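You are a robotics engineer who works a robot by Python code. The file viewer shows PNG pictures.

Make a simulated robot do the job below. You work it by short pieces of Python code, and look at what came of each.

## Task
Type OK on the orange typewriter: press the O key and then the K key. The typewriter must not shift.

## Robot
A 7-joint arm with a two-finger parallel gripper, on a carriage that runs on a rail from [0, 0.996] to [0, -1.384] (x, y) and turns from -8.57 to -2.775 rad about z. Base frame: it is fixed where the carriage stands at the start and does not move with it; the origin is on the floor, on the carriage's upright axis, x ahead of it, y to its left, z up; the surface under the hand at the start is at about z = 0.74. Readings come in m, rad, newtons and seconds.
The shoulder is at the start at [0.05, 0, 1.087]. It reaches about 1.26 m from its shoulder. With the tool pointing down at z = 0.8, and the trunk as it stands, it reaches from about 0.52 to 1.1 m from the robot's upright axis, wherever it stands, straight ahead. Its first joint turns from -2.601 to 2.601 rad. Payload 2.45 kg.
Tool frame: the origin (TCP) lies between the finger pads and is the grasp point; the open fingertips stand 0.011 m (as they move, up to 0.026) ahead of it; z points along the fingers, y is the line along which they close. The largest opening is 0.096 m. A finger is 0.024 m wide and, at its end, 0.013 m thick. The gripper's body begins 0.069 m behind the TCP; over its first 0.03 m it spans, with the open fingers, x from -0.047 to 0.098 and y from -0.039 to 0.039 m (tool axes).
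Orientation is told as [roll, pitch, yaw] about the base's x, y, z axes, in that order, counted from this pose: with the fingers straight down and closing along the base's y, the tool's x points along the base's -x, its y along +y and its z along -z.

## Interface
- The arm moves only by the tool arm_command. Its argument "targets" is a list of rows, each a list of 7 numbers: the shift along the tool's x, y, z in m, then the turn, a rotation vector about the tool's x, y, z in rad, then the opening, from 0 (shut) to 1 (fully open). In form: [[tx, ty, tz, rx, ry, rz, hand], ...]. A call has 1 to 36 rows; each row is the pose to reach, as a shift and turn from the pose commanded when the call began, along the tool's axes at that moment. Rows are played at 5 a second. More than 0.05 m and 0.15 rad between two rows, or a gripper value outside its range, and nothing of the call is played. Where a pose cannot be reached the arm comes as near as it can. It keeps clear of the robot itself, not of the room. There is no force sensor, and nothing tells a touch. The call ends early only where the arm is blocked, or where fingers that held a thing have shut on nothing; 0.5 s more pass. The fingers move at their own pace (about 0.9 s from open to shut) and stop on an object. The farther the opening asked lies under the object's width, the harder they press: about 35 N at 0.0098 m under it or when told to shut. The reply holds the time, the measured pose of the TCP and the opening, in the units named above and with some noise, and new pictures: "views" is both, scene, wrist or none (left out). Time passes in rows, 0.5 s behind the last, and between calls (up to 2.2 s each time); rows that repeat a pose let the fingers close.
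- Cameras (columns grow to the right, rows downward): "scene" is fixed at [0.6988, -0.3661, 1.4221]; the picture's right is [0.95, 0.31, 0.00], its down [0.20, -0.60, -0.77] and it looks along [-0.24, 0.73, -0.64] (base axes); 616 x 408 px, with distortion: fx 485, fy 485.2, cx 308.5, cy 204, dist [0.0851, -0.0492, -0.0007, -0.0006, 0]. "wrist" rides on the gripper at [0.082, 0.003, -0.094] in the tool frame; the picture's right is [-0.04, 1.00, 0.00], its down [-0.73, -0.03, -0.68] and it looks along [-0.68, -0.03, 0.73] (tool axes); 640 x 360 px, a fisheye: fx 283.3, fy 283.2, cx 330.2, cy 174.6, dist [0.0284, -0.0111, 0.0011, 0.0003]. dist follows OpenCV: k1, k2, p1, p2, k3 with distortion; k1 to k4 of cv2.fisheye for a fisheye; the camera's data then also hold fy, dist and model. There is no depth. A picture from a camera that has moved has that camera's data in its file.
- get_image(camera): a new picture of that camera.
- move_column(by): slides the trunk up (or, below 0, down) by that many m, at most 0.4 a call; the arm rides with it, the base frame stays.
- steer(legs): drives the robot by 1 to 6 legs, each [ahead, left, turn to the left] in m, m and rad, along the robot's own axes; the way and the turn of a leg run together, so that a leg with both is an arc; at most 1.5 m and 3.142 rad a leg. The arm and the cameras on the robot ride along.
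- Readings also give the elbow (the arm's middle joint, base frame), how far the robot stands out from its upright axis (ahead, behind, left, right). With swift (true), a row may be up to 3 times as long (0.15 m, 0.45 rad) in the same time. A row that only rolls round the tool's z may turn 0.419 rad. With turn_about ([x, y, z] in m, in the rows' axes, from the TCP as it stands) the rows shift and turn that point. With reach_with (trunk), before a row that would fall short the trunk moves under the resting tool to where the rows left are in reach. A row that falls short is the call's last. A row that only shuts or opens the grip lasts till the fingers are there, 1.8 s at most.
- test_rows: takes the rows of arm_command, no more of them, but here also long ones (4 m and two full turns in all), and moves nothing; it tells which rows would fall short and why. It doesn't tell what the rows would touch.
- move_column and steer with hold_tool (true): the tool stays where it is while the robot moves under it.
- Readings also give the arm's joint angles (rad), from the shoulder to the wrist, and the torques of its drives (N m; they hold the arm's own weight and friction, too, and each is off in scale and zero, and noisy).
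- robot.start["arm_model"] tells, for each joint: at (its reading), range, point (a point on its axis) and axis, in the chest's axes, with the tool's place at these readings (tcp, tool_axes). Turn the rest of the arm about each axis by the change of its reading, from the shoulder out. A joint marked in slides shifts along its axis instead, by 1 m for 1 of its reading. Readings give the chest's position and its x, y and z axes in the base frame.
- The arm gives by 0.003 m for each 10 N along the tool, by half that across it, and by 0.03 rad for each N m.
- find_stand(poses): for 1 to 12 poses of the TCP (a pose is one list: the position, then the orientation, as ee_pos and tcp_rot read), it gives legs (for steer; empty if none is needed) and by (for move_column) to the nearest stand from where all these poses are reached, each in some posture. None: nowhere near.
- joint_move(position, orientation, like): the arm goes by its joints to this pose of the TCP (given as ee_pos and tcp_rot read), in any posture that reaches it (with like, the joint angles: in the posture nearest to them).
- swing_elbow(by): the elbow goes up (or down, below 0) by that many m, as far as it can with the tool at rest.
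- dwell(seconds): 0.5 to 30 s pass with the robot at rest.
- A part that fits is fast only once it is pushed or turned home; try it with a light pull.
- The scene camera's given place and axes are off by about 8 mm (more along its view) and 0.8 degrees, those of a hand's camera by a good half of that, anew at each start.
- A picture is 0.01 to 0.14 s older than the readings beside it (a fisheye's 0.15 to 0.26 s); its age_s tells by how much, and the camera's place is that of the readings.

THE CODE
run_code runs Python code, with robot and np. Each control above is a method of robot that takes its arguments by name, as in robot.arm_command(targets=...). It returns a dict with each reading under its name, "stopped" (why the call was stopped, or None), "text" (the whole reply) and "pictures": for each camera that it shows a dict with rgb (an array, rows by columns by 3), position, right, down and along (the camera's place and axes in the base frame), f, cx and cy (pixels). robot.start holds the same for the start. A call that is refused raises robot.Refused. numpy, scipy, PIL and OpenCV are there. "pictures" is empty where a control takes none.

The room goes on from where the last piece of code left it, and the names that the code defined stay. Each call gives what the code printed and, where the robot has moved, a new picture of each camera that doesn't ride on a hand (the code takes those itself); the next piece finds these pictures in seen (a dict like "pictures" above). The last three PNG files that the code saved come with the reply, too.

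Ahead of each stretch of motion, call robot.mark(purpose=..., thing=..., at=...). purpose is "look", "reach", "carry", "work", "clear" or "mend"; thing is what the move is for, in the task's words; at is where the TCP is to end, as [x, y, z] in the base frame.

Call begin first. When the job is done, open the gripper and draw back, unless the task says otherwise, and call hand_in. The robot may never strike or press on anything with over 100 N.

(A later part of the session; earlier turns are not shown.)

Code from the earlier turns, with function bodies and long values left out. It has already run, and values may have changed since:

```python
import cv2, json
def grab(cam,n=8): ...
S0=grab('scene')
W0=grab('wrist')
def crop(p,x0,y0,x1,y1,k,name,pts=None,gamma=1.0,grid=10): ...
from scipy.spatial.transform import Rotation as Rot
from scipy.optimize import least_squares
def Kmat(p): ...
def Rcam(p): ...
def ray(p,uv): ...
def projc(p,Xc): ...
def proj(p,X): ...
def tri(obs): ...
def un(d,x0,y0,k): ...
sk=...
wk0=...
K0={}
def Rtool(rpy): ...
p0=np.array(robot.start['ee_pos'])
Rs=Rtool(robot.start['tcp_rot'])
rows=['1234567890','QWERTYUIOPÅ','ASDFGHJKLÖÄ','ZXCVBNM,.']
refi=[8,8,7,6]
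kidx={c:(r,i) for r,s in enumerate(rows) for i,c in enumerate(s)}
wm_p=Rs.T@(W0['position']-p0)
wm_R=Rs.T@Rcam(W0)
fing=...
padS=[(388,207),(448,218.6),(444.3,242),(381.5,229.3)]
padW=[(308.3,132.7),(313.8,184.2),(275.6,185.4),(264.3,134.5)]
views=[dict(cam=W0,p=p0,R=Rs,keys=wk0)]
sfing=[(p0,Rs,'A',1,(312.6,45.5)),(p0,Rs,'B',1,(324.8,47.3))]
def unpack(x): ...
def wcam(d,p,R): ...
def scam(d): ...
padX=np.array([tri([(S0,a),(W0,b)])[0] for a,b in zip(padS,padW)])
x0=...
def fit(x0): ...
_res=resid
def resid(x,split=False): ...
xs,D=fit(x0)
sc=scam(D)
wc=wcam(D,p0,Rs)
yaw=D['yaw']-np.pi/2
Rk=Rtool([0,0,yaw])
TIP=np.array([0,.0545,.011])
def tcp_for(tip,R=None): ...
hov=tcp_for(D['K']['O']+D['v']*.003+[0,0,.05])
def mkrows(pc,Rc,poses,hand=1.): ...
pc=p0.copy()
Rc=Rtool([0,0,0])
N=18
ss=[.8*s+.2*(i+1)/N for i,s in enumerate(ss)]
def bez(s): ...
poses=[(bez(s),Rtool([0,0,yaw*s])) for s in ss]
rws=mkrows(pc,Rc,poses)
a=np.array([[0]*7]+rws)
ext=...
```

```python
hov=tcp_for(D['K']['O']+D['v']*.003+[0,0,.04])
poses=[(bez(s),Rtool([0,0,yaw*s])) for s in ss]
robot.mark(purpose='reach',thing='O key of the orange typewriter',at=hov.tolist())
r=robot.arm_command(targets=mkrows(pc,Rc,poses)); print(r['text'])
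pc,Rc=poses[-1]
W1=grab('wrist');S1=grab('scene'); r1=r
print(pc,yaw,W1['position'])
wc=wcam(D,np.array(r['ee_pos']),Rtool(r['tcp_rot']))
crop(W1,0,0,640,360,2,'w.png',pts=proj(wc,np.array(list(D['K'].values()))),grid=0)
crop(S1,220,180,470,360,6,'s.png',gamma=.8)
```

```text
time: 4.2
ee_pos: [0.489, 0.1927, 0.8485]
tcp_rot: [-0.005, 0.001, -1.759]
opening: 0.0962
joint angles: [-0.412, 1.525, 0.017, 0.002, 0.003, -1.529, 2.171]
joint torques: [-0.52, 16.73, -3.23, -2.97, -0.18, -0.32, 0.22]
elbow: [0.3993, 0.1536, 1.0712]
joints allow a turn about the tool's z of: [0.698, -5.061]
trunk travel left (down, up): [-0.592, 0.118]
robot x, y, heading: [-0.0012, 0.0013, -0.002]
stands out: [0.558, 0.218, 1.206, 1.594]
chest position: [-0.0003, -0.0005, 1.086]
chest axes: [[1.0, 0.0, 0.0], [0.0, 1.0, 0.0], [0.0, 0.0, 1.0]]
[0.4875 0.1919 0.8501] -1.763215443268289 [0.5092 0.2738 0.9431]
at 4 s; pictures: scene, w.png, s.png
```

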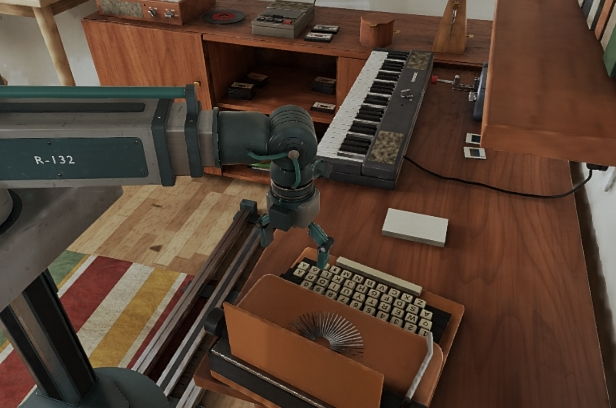

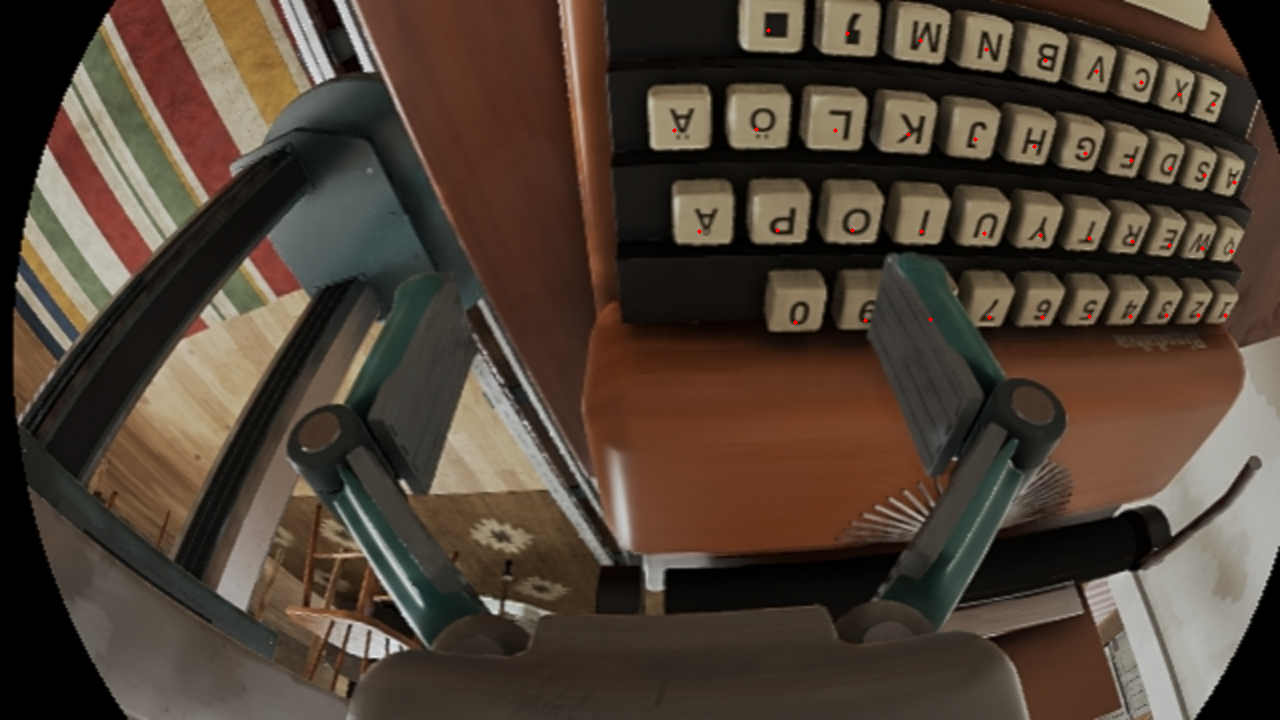

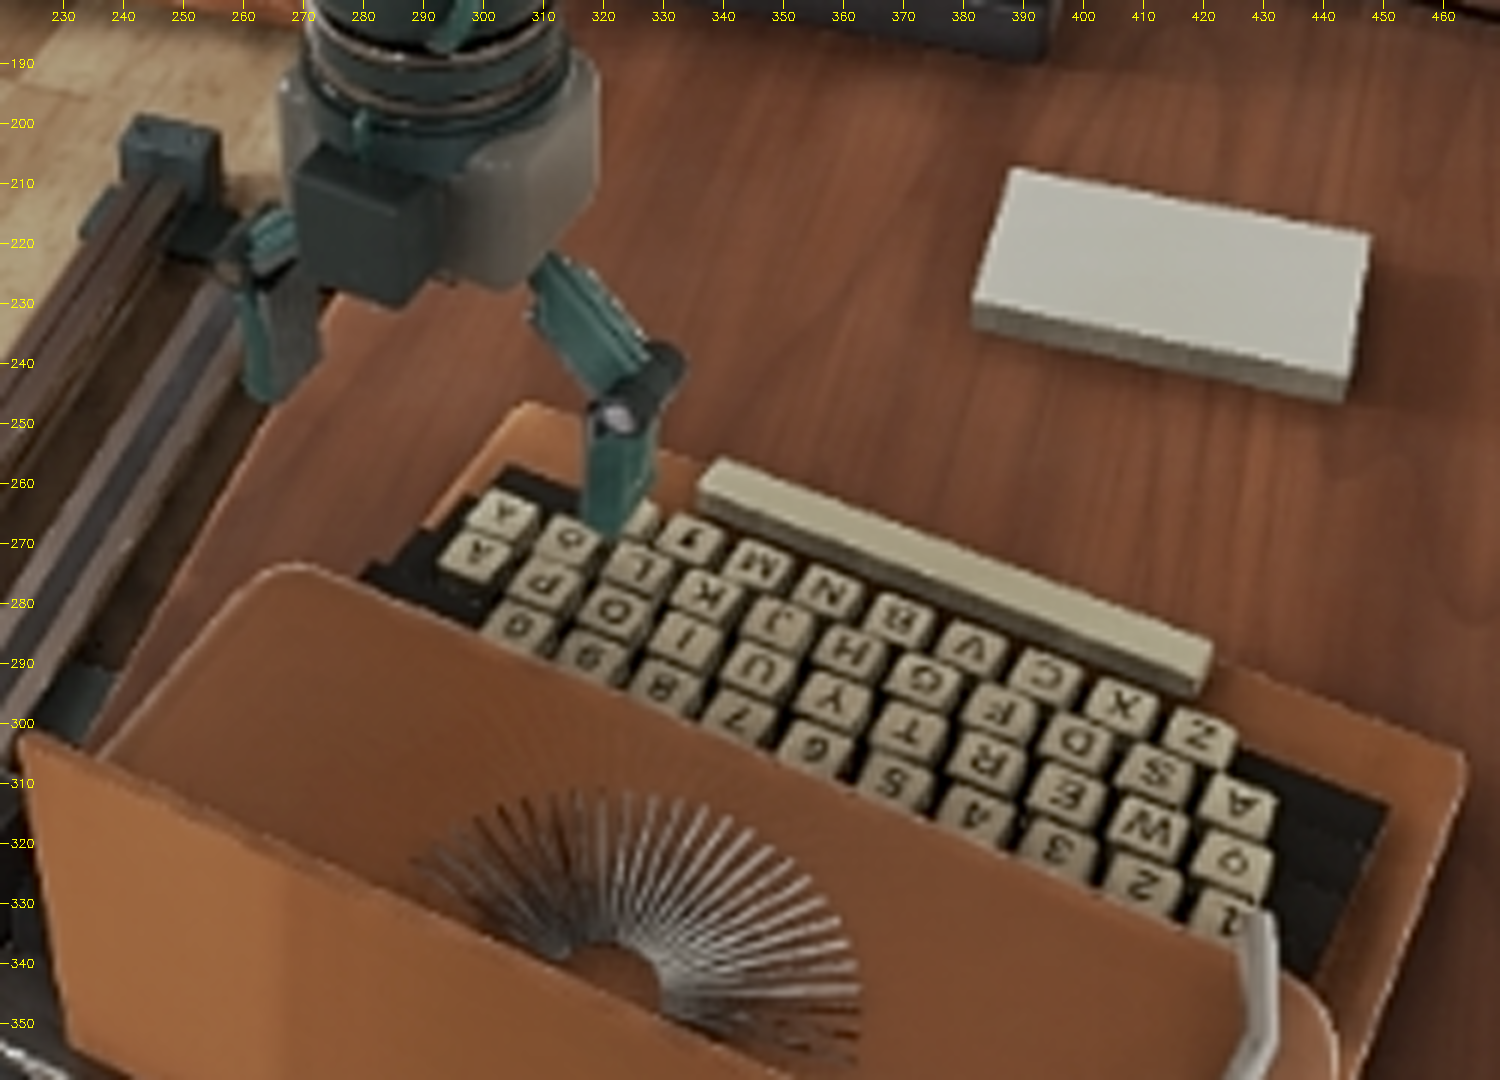

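```python
crop(W1,310,0,490,180,7,'w.png',gamma=.8)
crop(W1,460,0,640,180,7,'c.png',gamma=.8)
crop(S1,250,205,345,285,12,'s.png',gamma=.6)
```

```text
at 4 s; pictures: w.png, c.png, s.png
```

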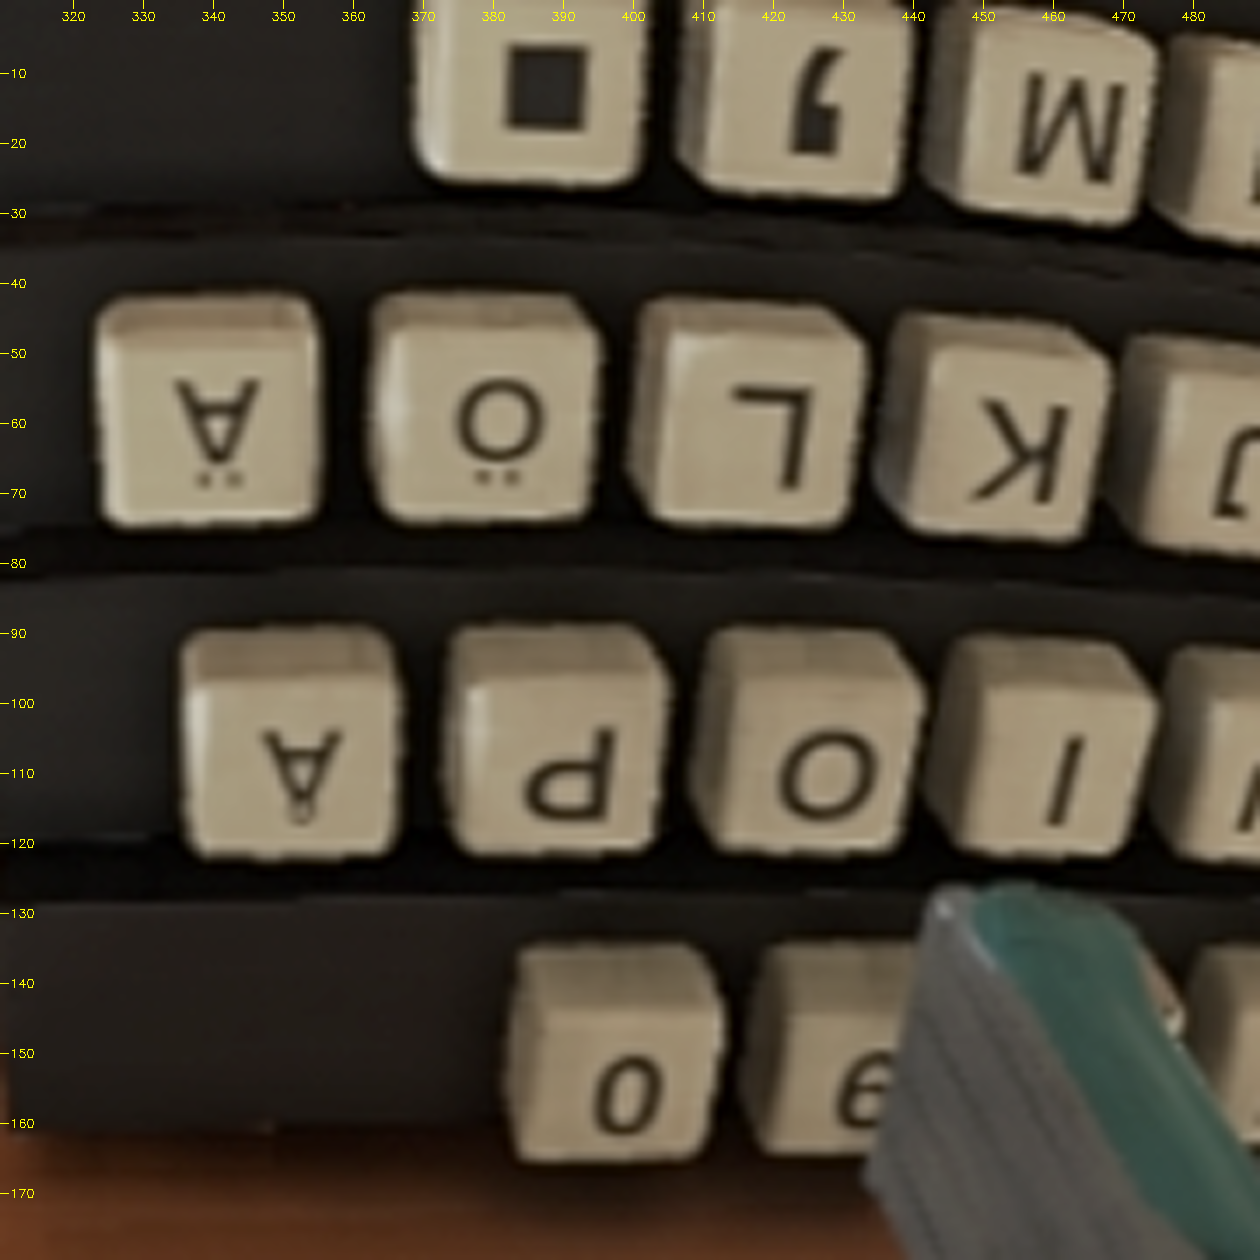

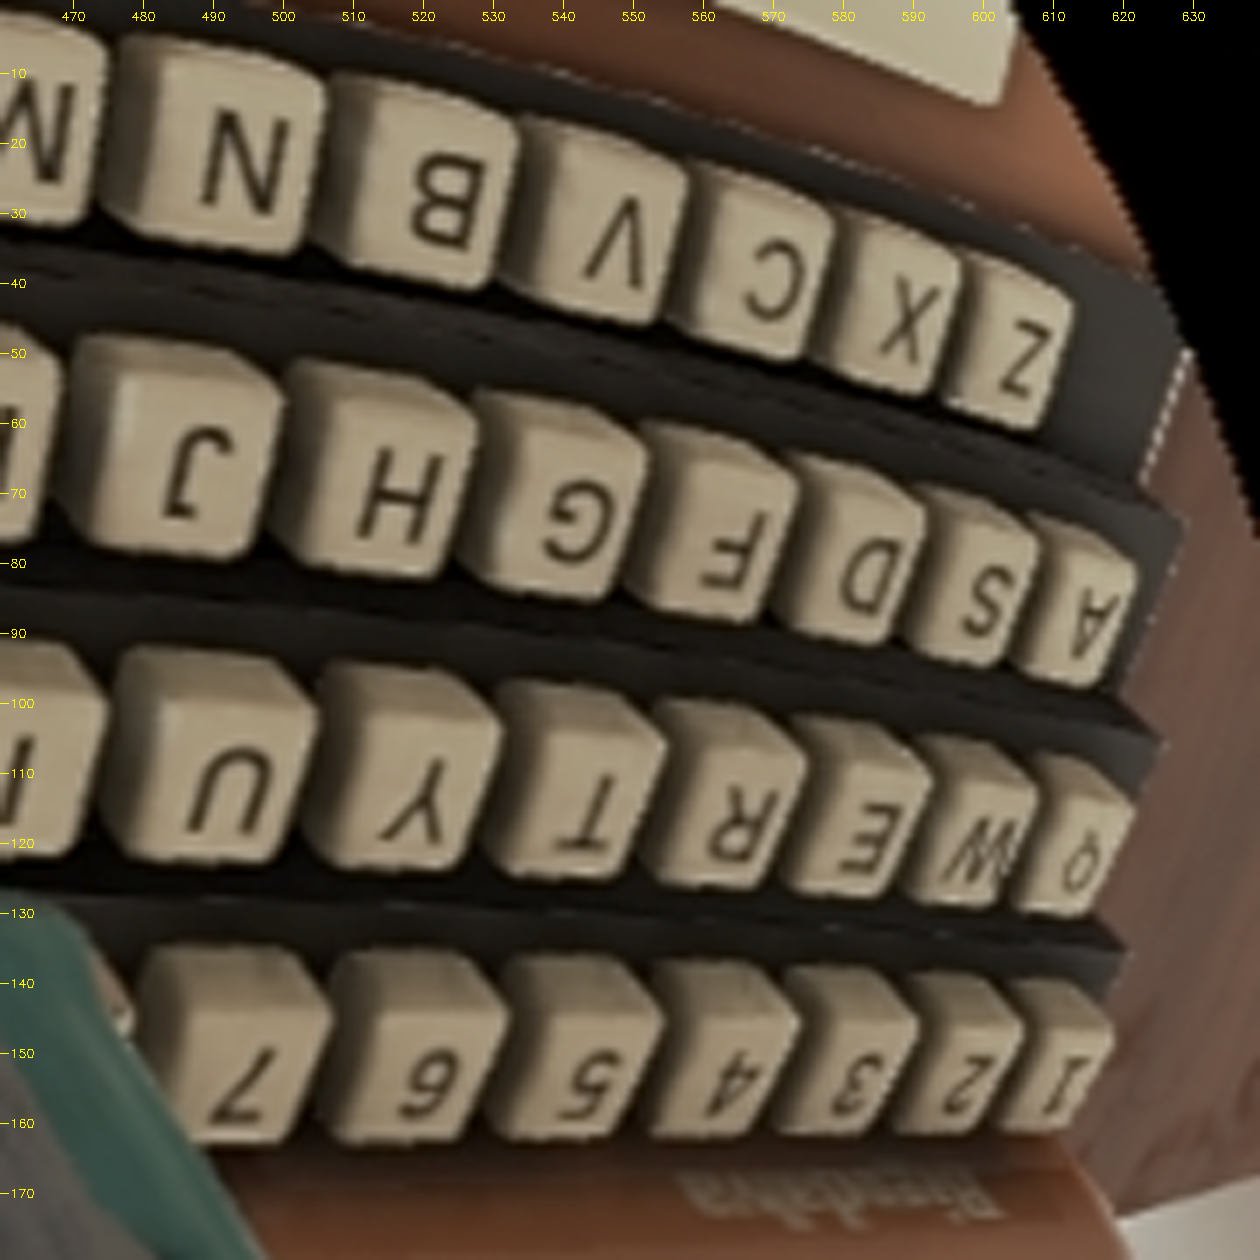

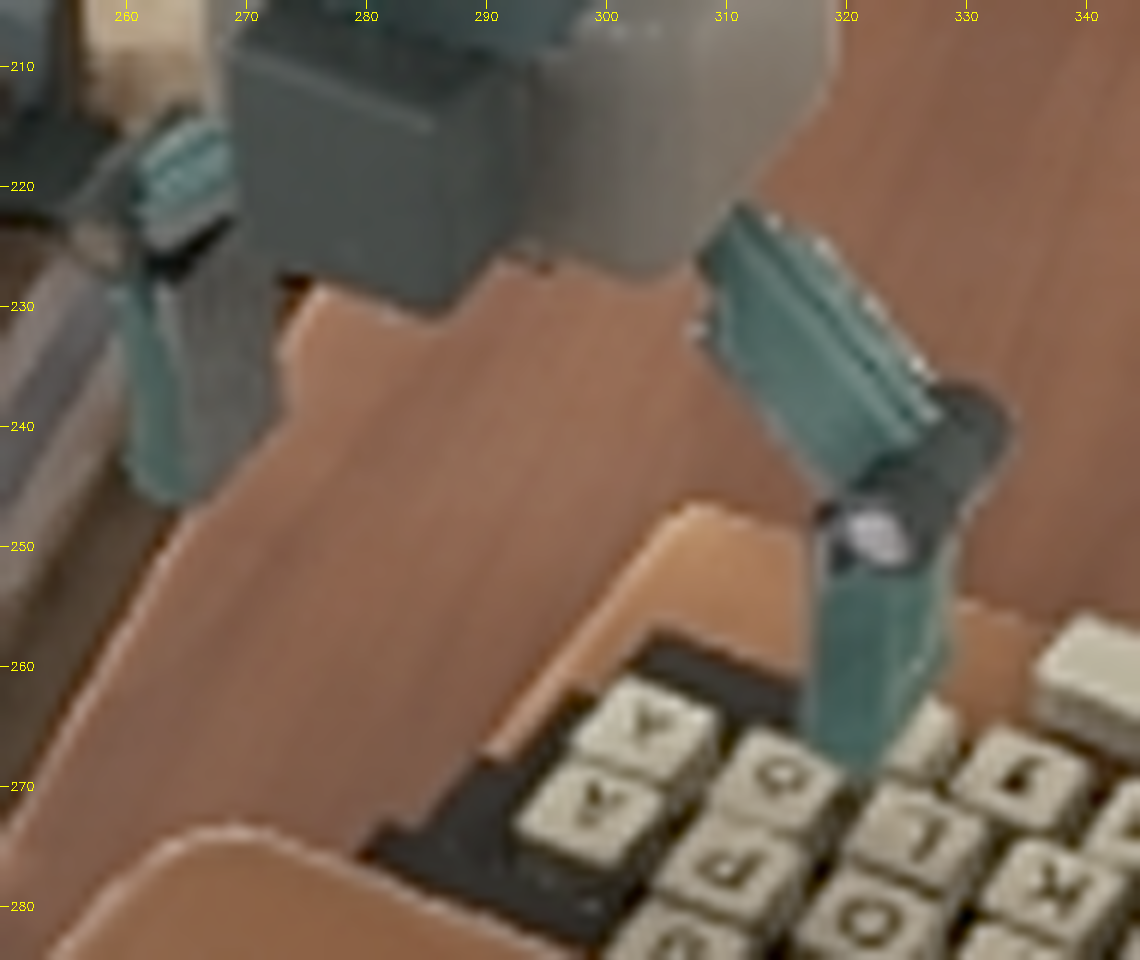

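```python
wk1=un({'.':(546,88),',':(818,102),'M':(1071,128),'Ä':(218,432),'Ö':(500,432),'L':(768,437),'K':(1022,452),'Å':(302,777),'P':(570,776),'O':(828,776),'I':(1065,781),'0':(629,1095)},310,0,7)
wk1.update(un({'N':(245,162),'B':(448,200),'V':(620,243),'C':(775,281),'X':(911,320),'Z':(1027,359),'J':(196,472),'H':(400,495),'G':(579,520),'F':(732,548),'D':(869,576),'S':(987,602),'A':(1090,630),
'U':(230,791),'Y':(419,801),'T':(592,813),'R':(742,824),'E':(870,837),'W':(982,848),'7':(250,1084),'6':(430,1085),'5':(590,1085),'4':(731,1085),'3':(858,1085),'2':(968,1085)},460,0,7))
p1=np.array(r1['ee_pos']);R1=Rtool(r1['tcp_rot'])
print(p1+R1@wm_p,W1['position'],Rot.from_matrix((R1@wm_R).T@Rcam(W1)).as_rotvec())
views=views[:1]+[dict(cam=W1,p=p1,R=R1,keys=wk1,sig=.4)]
_un=unpack
def unpack(x):
    d=_un(x); d['F']['G']=d['F']['E']*[-1,1,1]; return d
sfing=sfing[:2]+[(p1,R1,'G',1,(322.4,249.2)),(p1,R1,'G',-1,(257.5,224.6))]
xs,D=fit(xs)
print(resid(xs,True)['f']*.6,resid(xs,True)['sf']*.5)
print('O in tool',R1.T@(D['K']['O']-p1))
tc=wcam(D,np.zeros(3),np.eye(3)); sc=scam(D)
tipc=np.array([[x,s*y,.011] for s in(1,-1) for x in(-.012,.012) for y in(.048,.061)])
crop(W1,410,110,550,250,7,'w.png',pts=proj(tc,tipc),gamma=.8)
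crop(S1,250,205,345,285,12,'s.png',gamma=.6,pts=proj(sc,p1+tipc@R1.T))
```

```text
[0.509  0.2713 0.9436] [0.5092 0.2738 0.9431] [-0.0018  0.0004  0.0003]
{'prior': 0.88, 'sk': 0.33, 'spad': 0.65, 'wk0': 0.54, 'wpad': 0.67, 'wk1': 0.52, 'f': 1.65, 'sf': 0.82, 'pe': 0.22}
cams [-0.0026 -0.005   0.0046  0.003   0.0103  0.0073  0.0021  0.0024 -0.0097
  0.0189 -0.0037  0.0066]
yaw,pitch [-0.1897  0.0225]
rows [[0.5437 0.1527 0.8071]
 [0.5427 0.1799 0.7972]
 [0.5639 0.203  0.7877]
 [0.5732 0.228  0.7779]] sd [0.0005 0.0006 0.001 ]
fing [ 0.0116 -0.0323  0.0136  0.0607 -0.0366  0.0108  0.0489] padz 0.7512708213592036
[[ 0.      0.0001 -0.     -0.0007 -0.0013  0.0005]
 [-0.0003  0.0001  0.0005  0.0016 -0.0003 -0.0017]]
[ 1.4474 -0.5837 -1.1675 -0.3216  1.4474 -0.0632 -1.3295 -1.7356 -1.1817
  0.1478  1.2185 -0.0426 -1.2017  1.4436  1.4616  0.3902 -0.2397 -0.1622
 -0.2955  0.0016] [ 0.3083  0.0824 -0.903  -0.4881  0.0486 -0.386   0.171  -0.1247]
O in tool [-0.0026  0.0554  0.051 ]
at 4 s; pictures: w.png, s.png
```

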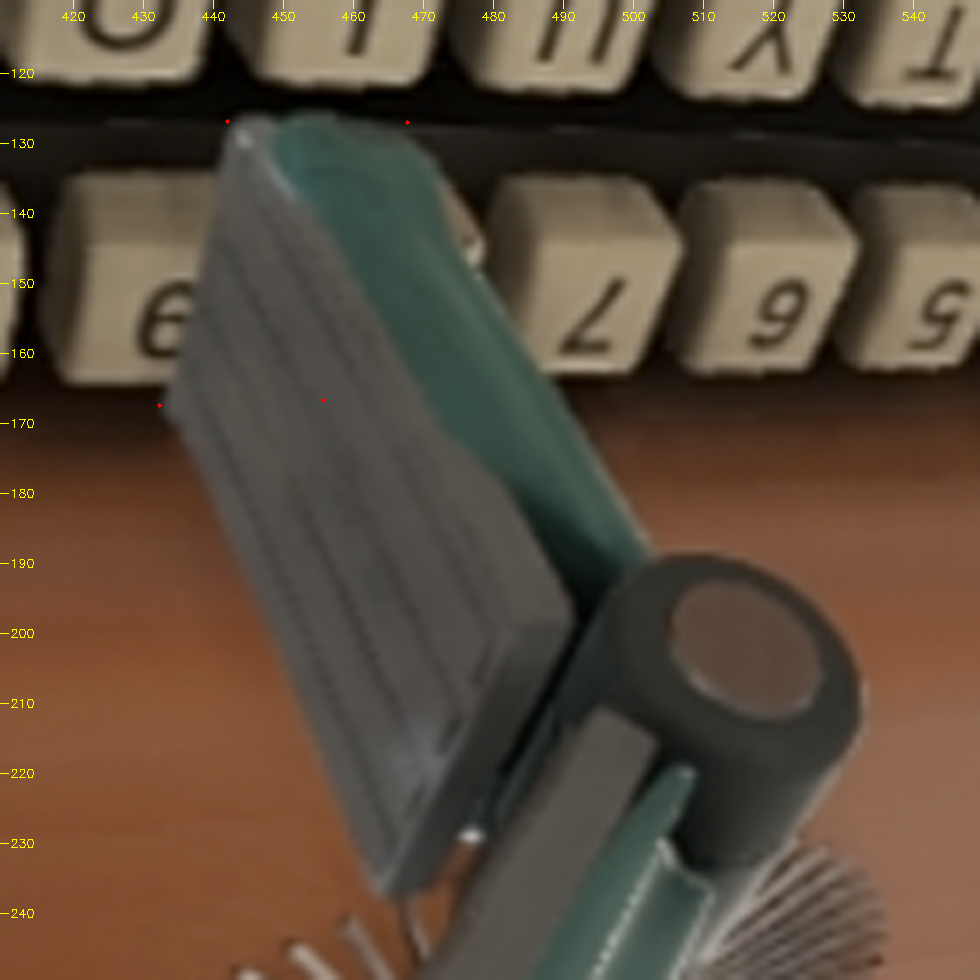

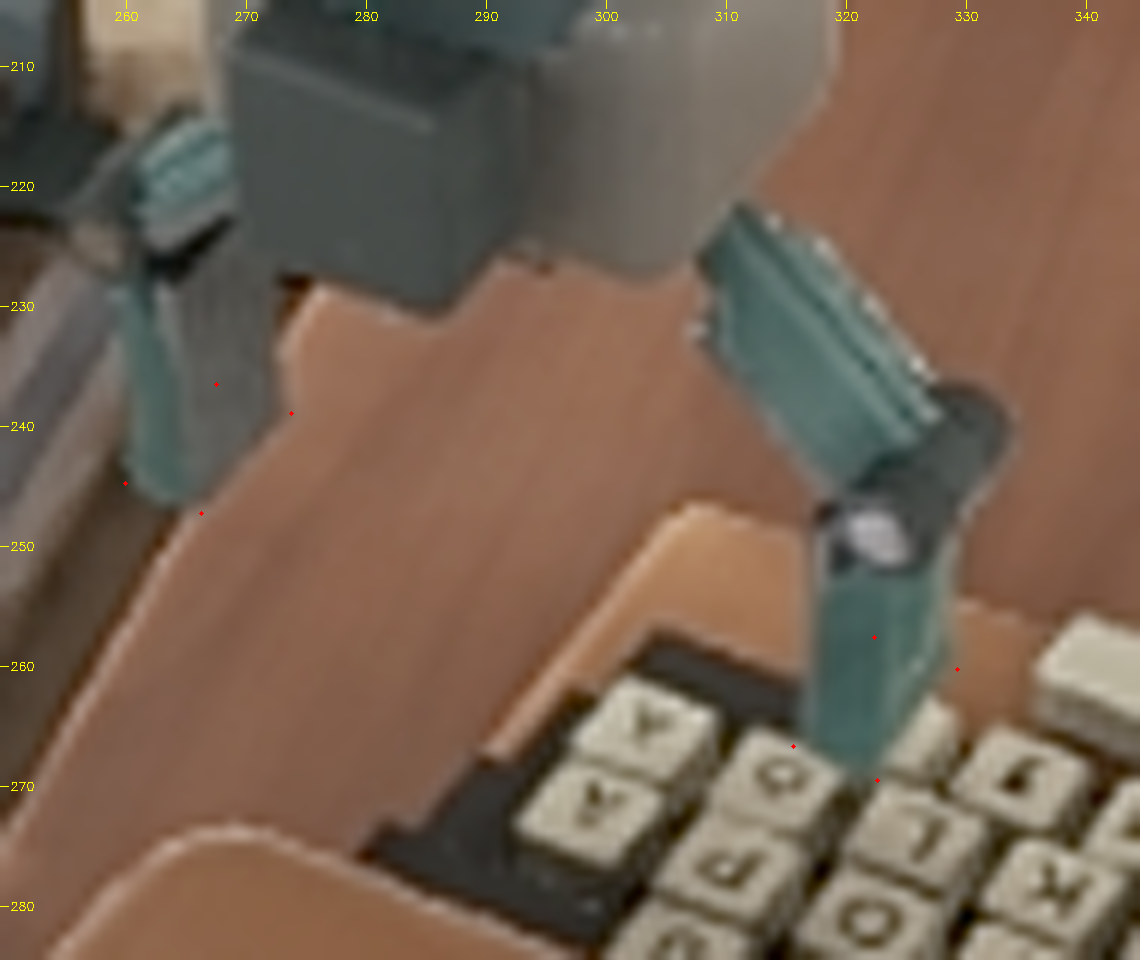

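```python
def vcam(i): 
    v=views[i]; return wcam(D,v['p']+D['dv'][i,:3],v['R']@Rot.from_rotvec(D['dv'][i,3:]).as_matrix())
w0c,w1c=vcam(0),vcam(1)
def loc(X): 
    q=X-D['K']['O']; return np.array([q@D['u'],q@D['v'],q[2]])*1000
for n in 'Ä.Å0OKL9': print(n,loc(D['K'][n]))
X,e=tri([(sc,(304.3,256.8)),(w0c,(170,83))]);print('plate row4 front corner',loc(X),e)
X,e=tri([(sc,(297.5,262)),(w0c,(152.5,85)),(w1c,(304,36))]);print('plate row3 front corner',loc(X),e)
X,e=tri([(sc,(289.5,267.5)),(w0c,(136.5,88)),(w1c,(307.5,82.5))]);print('plate row2 front corner',loc(X),e)
X,e=tri([(sc,(281,273)),(w0c,(121,90.3)),(w1c,(310,128.7))]);print('plate row1 front corner',loc(X),e)
def onz(c,uv,z):
    d=ray(c,uv)[0]; return c['position']+d*(z-c['position'][2])/d[2]
zO=D['K']['O'][2]
for uv in [(417,97),(441,97),(438,121),(415,121)]: print('O top corner',loc(onz(w1c,uv,zO)))
for dz in (.006,.008,.01,.012): print(dz,[loc(onz(w1c,uv,zO-dz)) for uv in [(410.5,89),(435,89)]])
crop(W1,280,10,400,180,6,'w.png',gamma=.5)
```

```text
Ä [-51.0019  26.6998  -9.4643]
. [-24.1184  53.0592 -19.3241]
Å [-44.9685   0.       0.    ]
0 [-16.3456 -26.4726   9.9533]
O [0. 0. 0.]
K [16.4508 26.6998 -9.4643]
L [-6.0334 26.6998 -9.4643]
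9 [  6.1386 -26.4726   9.9533]
plate row4 front corner [-72.0948  66.547  -33.5594] [np.float64(0.00013283526937028274), np.float64(0.00013283526937014163)]
plate row3 front corner [-71.7275  39.0244 -23.4247] [np.float64(0.0007342554784973078), np.float64(0.0009469218790175944), np.float64(0.0005226589599187203)]
plate row2 front corner [-71.4389  12.6155 -13.7863] [np.float64(0.000649508329625011), np.float64(0.00036580174395037886), np.float64(0.0008906070708397209)]
plate row1 front corner [-71.9684 -13.7521  -4.1504] [np.float64(0.0012618177274310316), np.float64(0.0007665751302907227), np.float64(0.0014476515561311035)]
O top corner [-7.8866  8.755   0.    ]
O top corner [6.8393 9.1333 0.    ]
O top corner [ 8.0118 -7.3982  0.    ]
O top corner [-6.8803 -7.4889  0.    ]
0.006 [array([-10.5298,  10.9211,  -6.    ]), array([ 4.673 , 11.3351, -6.    ])]
0.008 [array([-9.9214,  9.9762, -8.    ]), array([ 5.4863, 10.3958, -8.    ])]
0.01 [array([ -9.313 ,   9.0313, -10.    ]), array([  6.2997,   9.4565, -10.    ])]
0.012 [array([ -8.7047,   8.0864, -12.    ]), array([  7.113 ,   8.5172, -12.    ])]
at 4 s; pictures: w.png
```

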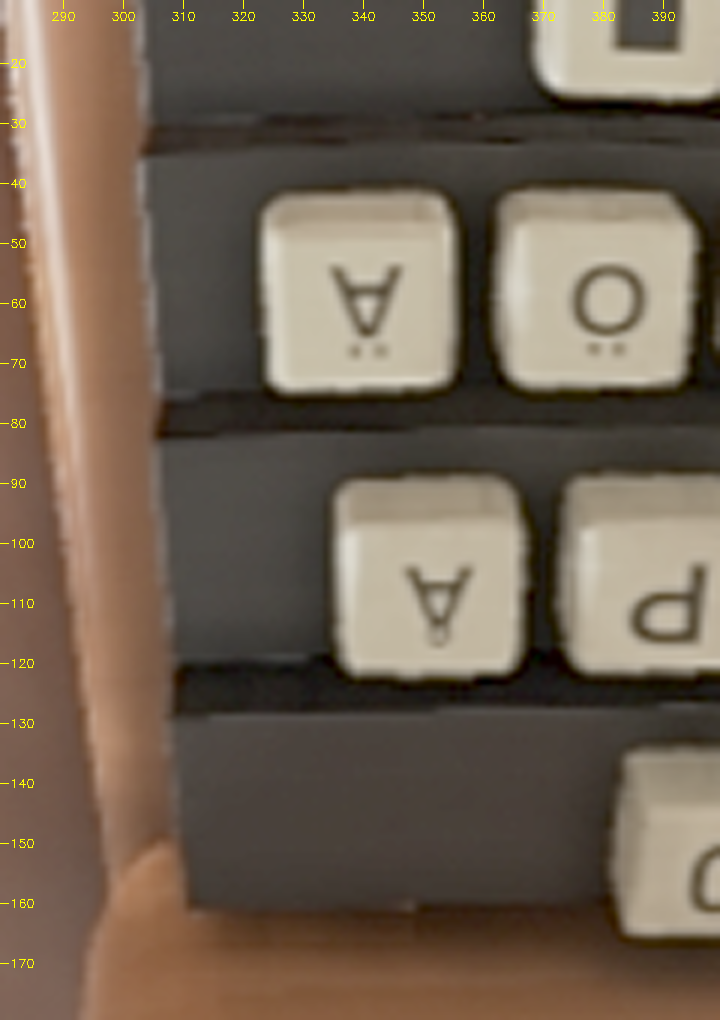

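```python
def go(pts,views_='both'):
    global pc
    r=robot.arm_command(targets=mkrows(pc,Rc,[(np.array(p),Rc) for p in pts])); pc=np.array(pts[-1]); print(r['text'],'\ncommanded',pc,'stopped',r['stopped']); return r
def at(n,dz): return tcp_for(D['K'][n]+D['v']*.002+[0,0,dz])
robot.mark(purpose='work',thing='O key of the orange typewriter',at=at('O',-.005).tolist())
r2=go([at('O',z) for z in (.034,.024,.014,.006,.001,-.002,-.004,-.005)])
W2=grab('wrist');S2=grab('scene')
p2=np.array(r2['ee_pos']);R2=Rtool(r2['tcp_rot']); print('tip',loc(p2+R2@TIP), W2['position']-W1['position'])
wc=wcam(D,p2,R2)
crop(W2,350,60,550,230,6,'w.png',pts=proj(wc,np.array(list(D['K'].values()))),gamma=.7)
crop(S2,200,220,460,400,5,'s.png',gamma=.7,grid=20)
```

```text
time: 6.2
ee_pos: [0.4891, 0.1934, 0.8045]
tcp_rot: [0.005, 0.002, -1.765]
opening: 0.0962
joint angles: [-0.414, 1.433, 0.019, 0.005, -0.002, -1.428, 2.178]
joint torques: [-0.58, 14.97, -6.41, -5.28, -0.26, -0.44, 0.24]
elbow: [0.401, 0.1549, 1.0342]
joints allow a turn about the tool's z of: [0.698, -5.061]
trunk travel left (down, up): [-0.592, 0.118]
robot x, y, heading: [-0.0012, 0.0013, -0.002]
stands out: [0.559, 0.218, 1.206, 1.594]
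chest position: [-0.0004, -0.0005, 1.0861]
chest axes: [[1.0, 0.0, 0.0001], [0.0, 1.0, 0.0], [-0.0001, 0.0, 1.0]] 
commanded [0.4896 0.1923 0.8032] stopped None
tip [-0.6416  2.9548 -3.4191] [ 0.0014 -0.0002 -0.0441]
at 6 s; pictures: scene, w.png, s.png
```

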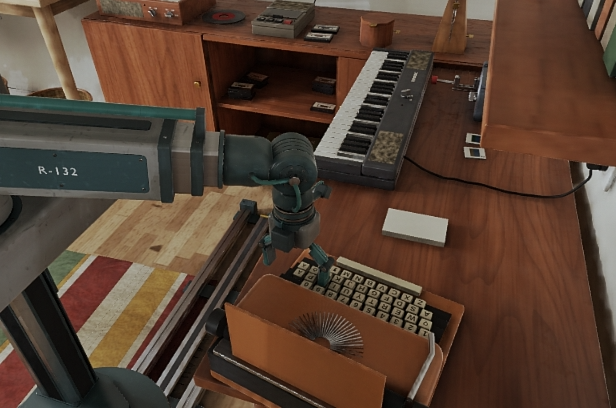

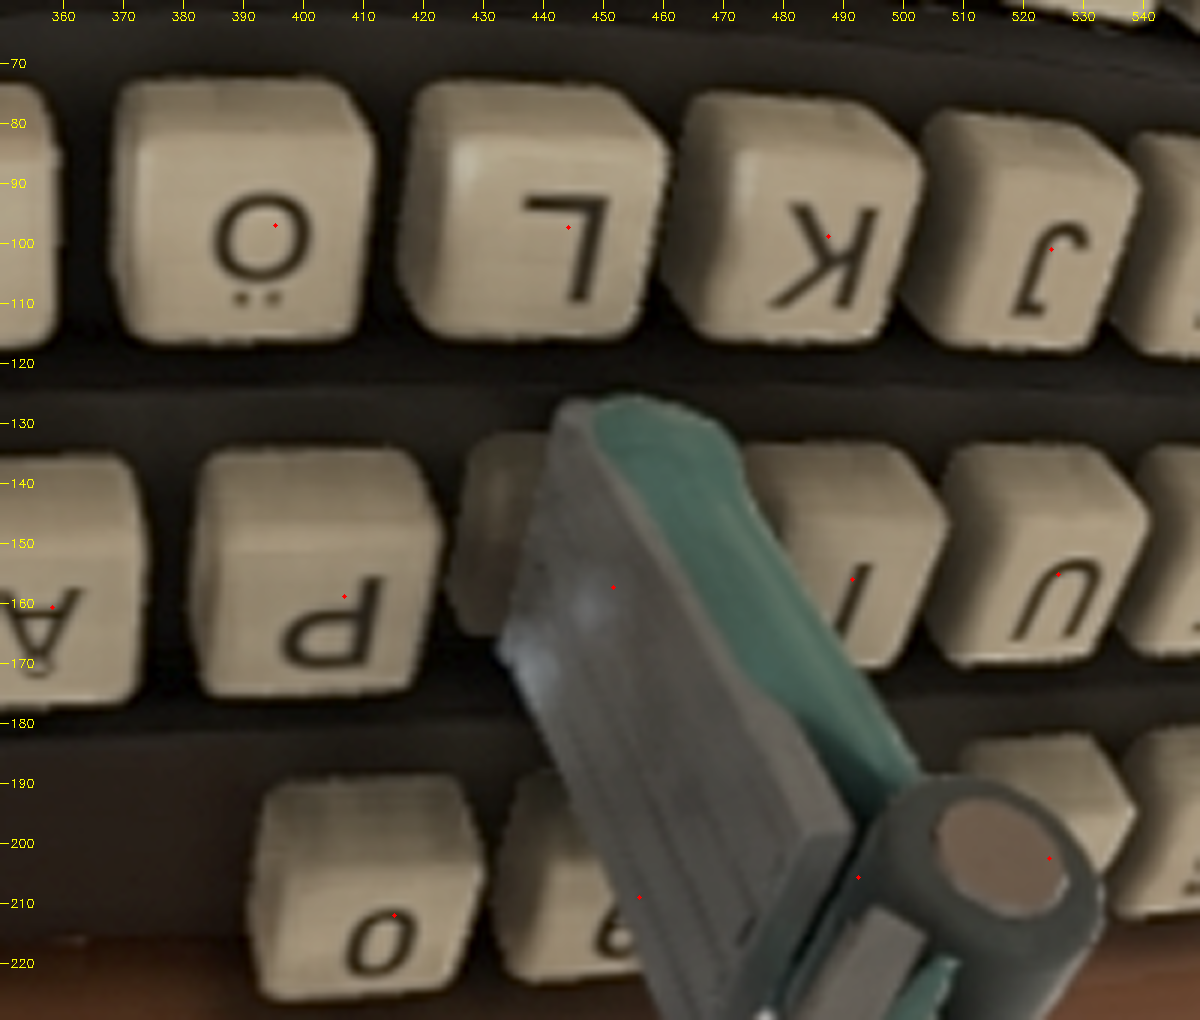

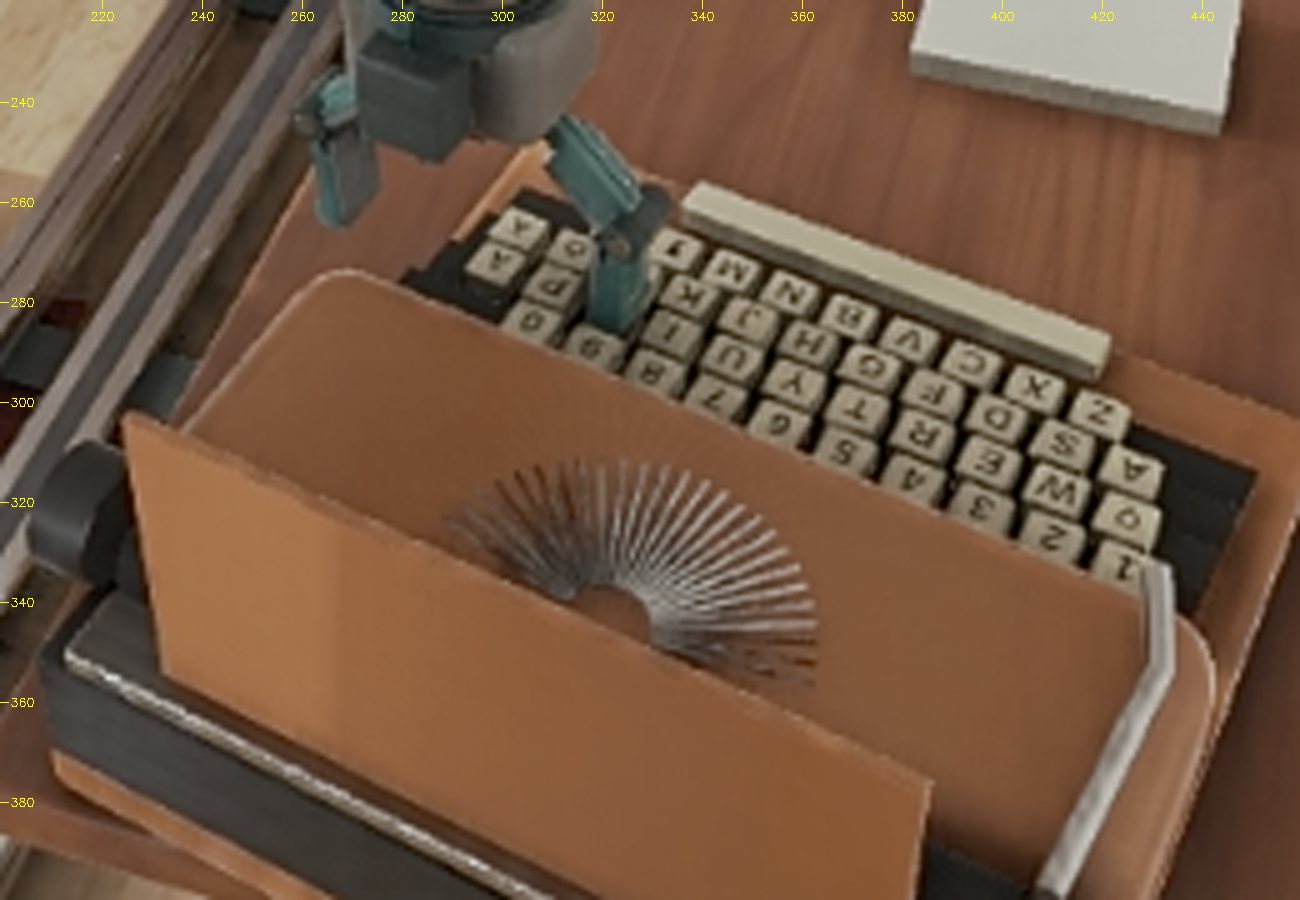

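```python
def shift(A,B,x0,y0,x1,y1):
    a=cv2.cvtColor(A['rgb'],cv2.COLOR_RGB2GRAY).astype(np.float32);b=cv2.cvtColor(B['rgb'],cv2.COLOR_RGB2GRAY).astype(np.float32)
    M=np.array([[1,0,x0],[0,1,y0]],np.float32)
    c,M=cv2.findTransformECC(a[y0:y1,x0:x1].copy(),b,M,cv2.MOTION_TRANSLATION,(3,100,1e-6),None,1)
    return np.round([M[0,2]-x0,M[1,2]-y0,c],2)
def report(B):
    for n,b in dict(rest=(372,364,394,386),knob=(200,305,226,338),keys=(370,290,420,325),corner=(448,294,470,318),fan=(335,318,366,345)).items(): print(n,shift(S0,B,*b))
report(S1);report(S2)
wk2=un({'Ö':(261,250),'L':(563,250),'K':(827,256),'J':(1050,270),'P':(335,623),'U':(1057,600),'0':(381,944)},350,60,6)
def pose_from(wk,p,R):
    f=lambda x:np.r_[(proj(wcam(D,p+x[:3],R@Rot.from_rotvec(x[3:]).as_matrix()),np.array([D['K'][n] for n in wk]))-np.array(list(wk.values()))).ravel()/.4,x[3:]/.004]
    s=least_squares(f,np.zeros(6),x_scale=.001); print('corr',s.x,np.sqrt(np.mean(s.fun**2))); return p+s.x[:3],R@Rot.from_rotvec(s.x[3:]).as_matrix()
pp,RR=pose_from(wk2,p2,R2); print('tip',loc(pp+RR@TIP))
crop(W2,370,115,520,185,9,'w.png',gamma=.5)
crop(W2,0,0,640,360,2,'c.png',gamma=.8,grid=0)
```

```text
rest [-0.01 -0.04  1.  ]
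knob [-0.01  0.02  1.  ]
keys [ 0.02 -0.    0.99]
corner [ 0.02 -0.04  1.  ]
fan [ 0.01 -0.01  1.  ]
rest [2.   1.14 0.97]
knob [ 0.65 -0.61  0.94]
keys [ 0.03 -0.02  0.99]
corner [-0.01 -0.03  1.  ]
fan [ 0. -0.  1.]
corr [ 0.0015  0.0003 -0.0025 -0.0001 -0.0001 -0.001 ] 0.5465698256384602
tip [ 0.7559  3.5448 -5.959 ]
at 6 s; pictures: w.png, c.png
```

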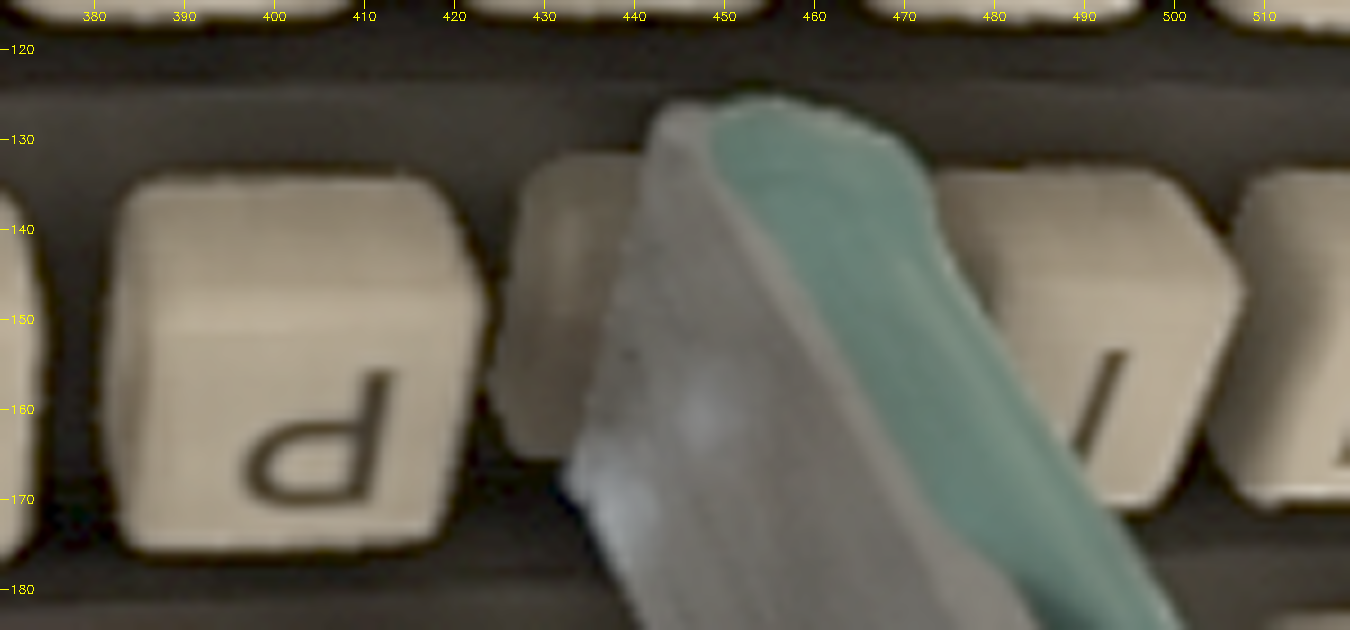

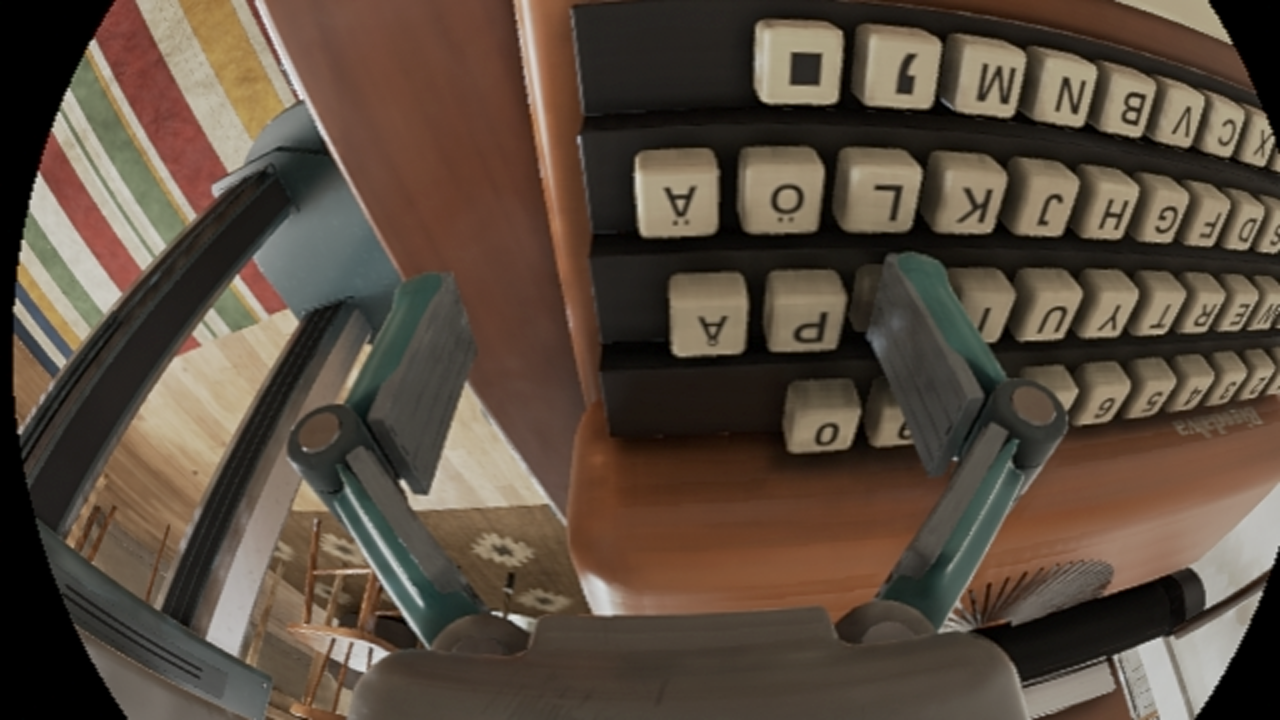

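```python
robot.mark(purpose='work',thing='K key of the orange typewriter',at=at('K',-.005).tolist())
def mid(s,z):
    p=(1-s)*at('O',0)+s*at('K',0); p[2]=at('O',z)[2]; return p
r3=go([at('O',.001),at('O',.009),mid(.2,.014),mid(.6,.015),mid(.92,.011)]+[at('K',z) for z in (.013,.006,.001,-.002,-.004,-.005)])
W3=grab('wrist');S3=grab('scene')
p3=np.array(r3['ee_pos']);R3=Rtool(r3['tcp_rot']); print('tip rel K',loc(p3+R3@TIP)-loc(D['K']['K']))
report(S3)
crop(W3,350,60,550,230,6,'w.png',gamma=.7)
crop(S3,200,220,460,400,5,'s.png',gamma=.7,grid=20)
```

```text
time: 8.6
ee_pos: [0.5115, 0.2156, 0.7943]
tcp_rot: [0.006, -0.001, -1.766]
opening: 0.0962
joint angles: [-0.438, 1.422, 0.035, 0.019, -0.003, -1.417, 2.204]
joint torques: [0.11, 15.8, -6.58, -5.74, 0.18, -0.26, 0.17]
elbow: [0.4206, 0.1736, 1.0299]
joints allow a turn about the tool's z of: [0.698, -5.061]
trunk travel left (down, up): [-0.592, 0.118]
robot x, y, heading: [-0.0012, 0.0013, -0.002]
stands out: [0.581, 0.218, 1.206, 1.594]
chest position: [-0.0004, -0.0006, 1.0861]
chest axes: [[1.0, -0.0001, 0.0001], [0.0001, 1.0, 0.0001], [-0.0001, -0.0001, 1.0]] 
commanded [0.5108 0.2154 0.7937] stopped None
tip rel K [ 0.7305  2.1934 -4.1003]
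rest [4.   2.17 0.98]
knob [ 1.96 -2.74  0.79]
keys [ 0.04 -0.03  0.99]
corner [ 0.05 -0.12  1.  ]
fan [0.01 0.   1.  ]
at 9 s; pictures: scene, w.png, s.png
```

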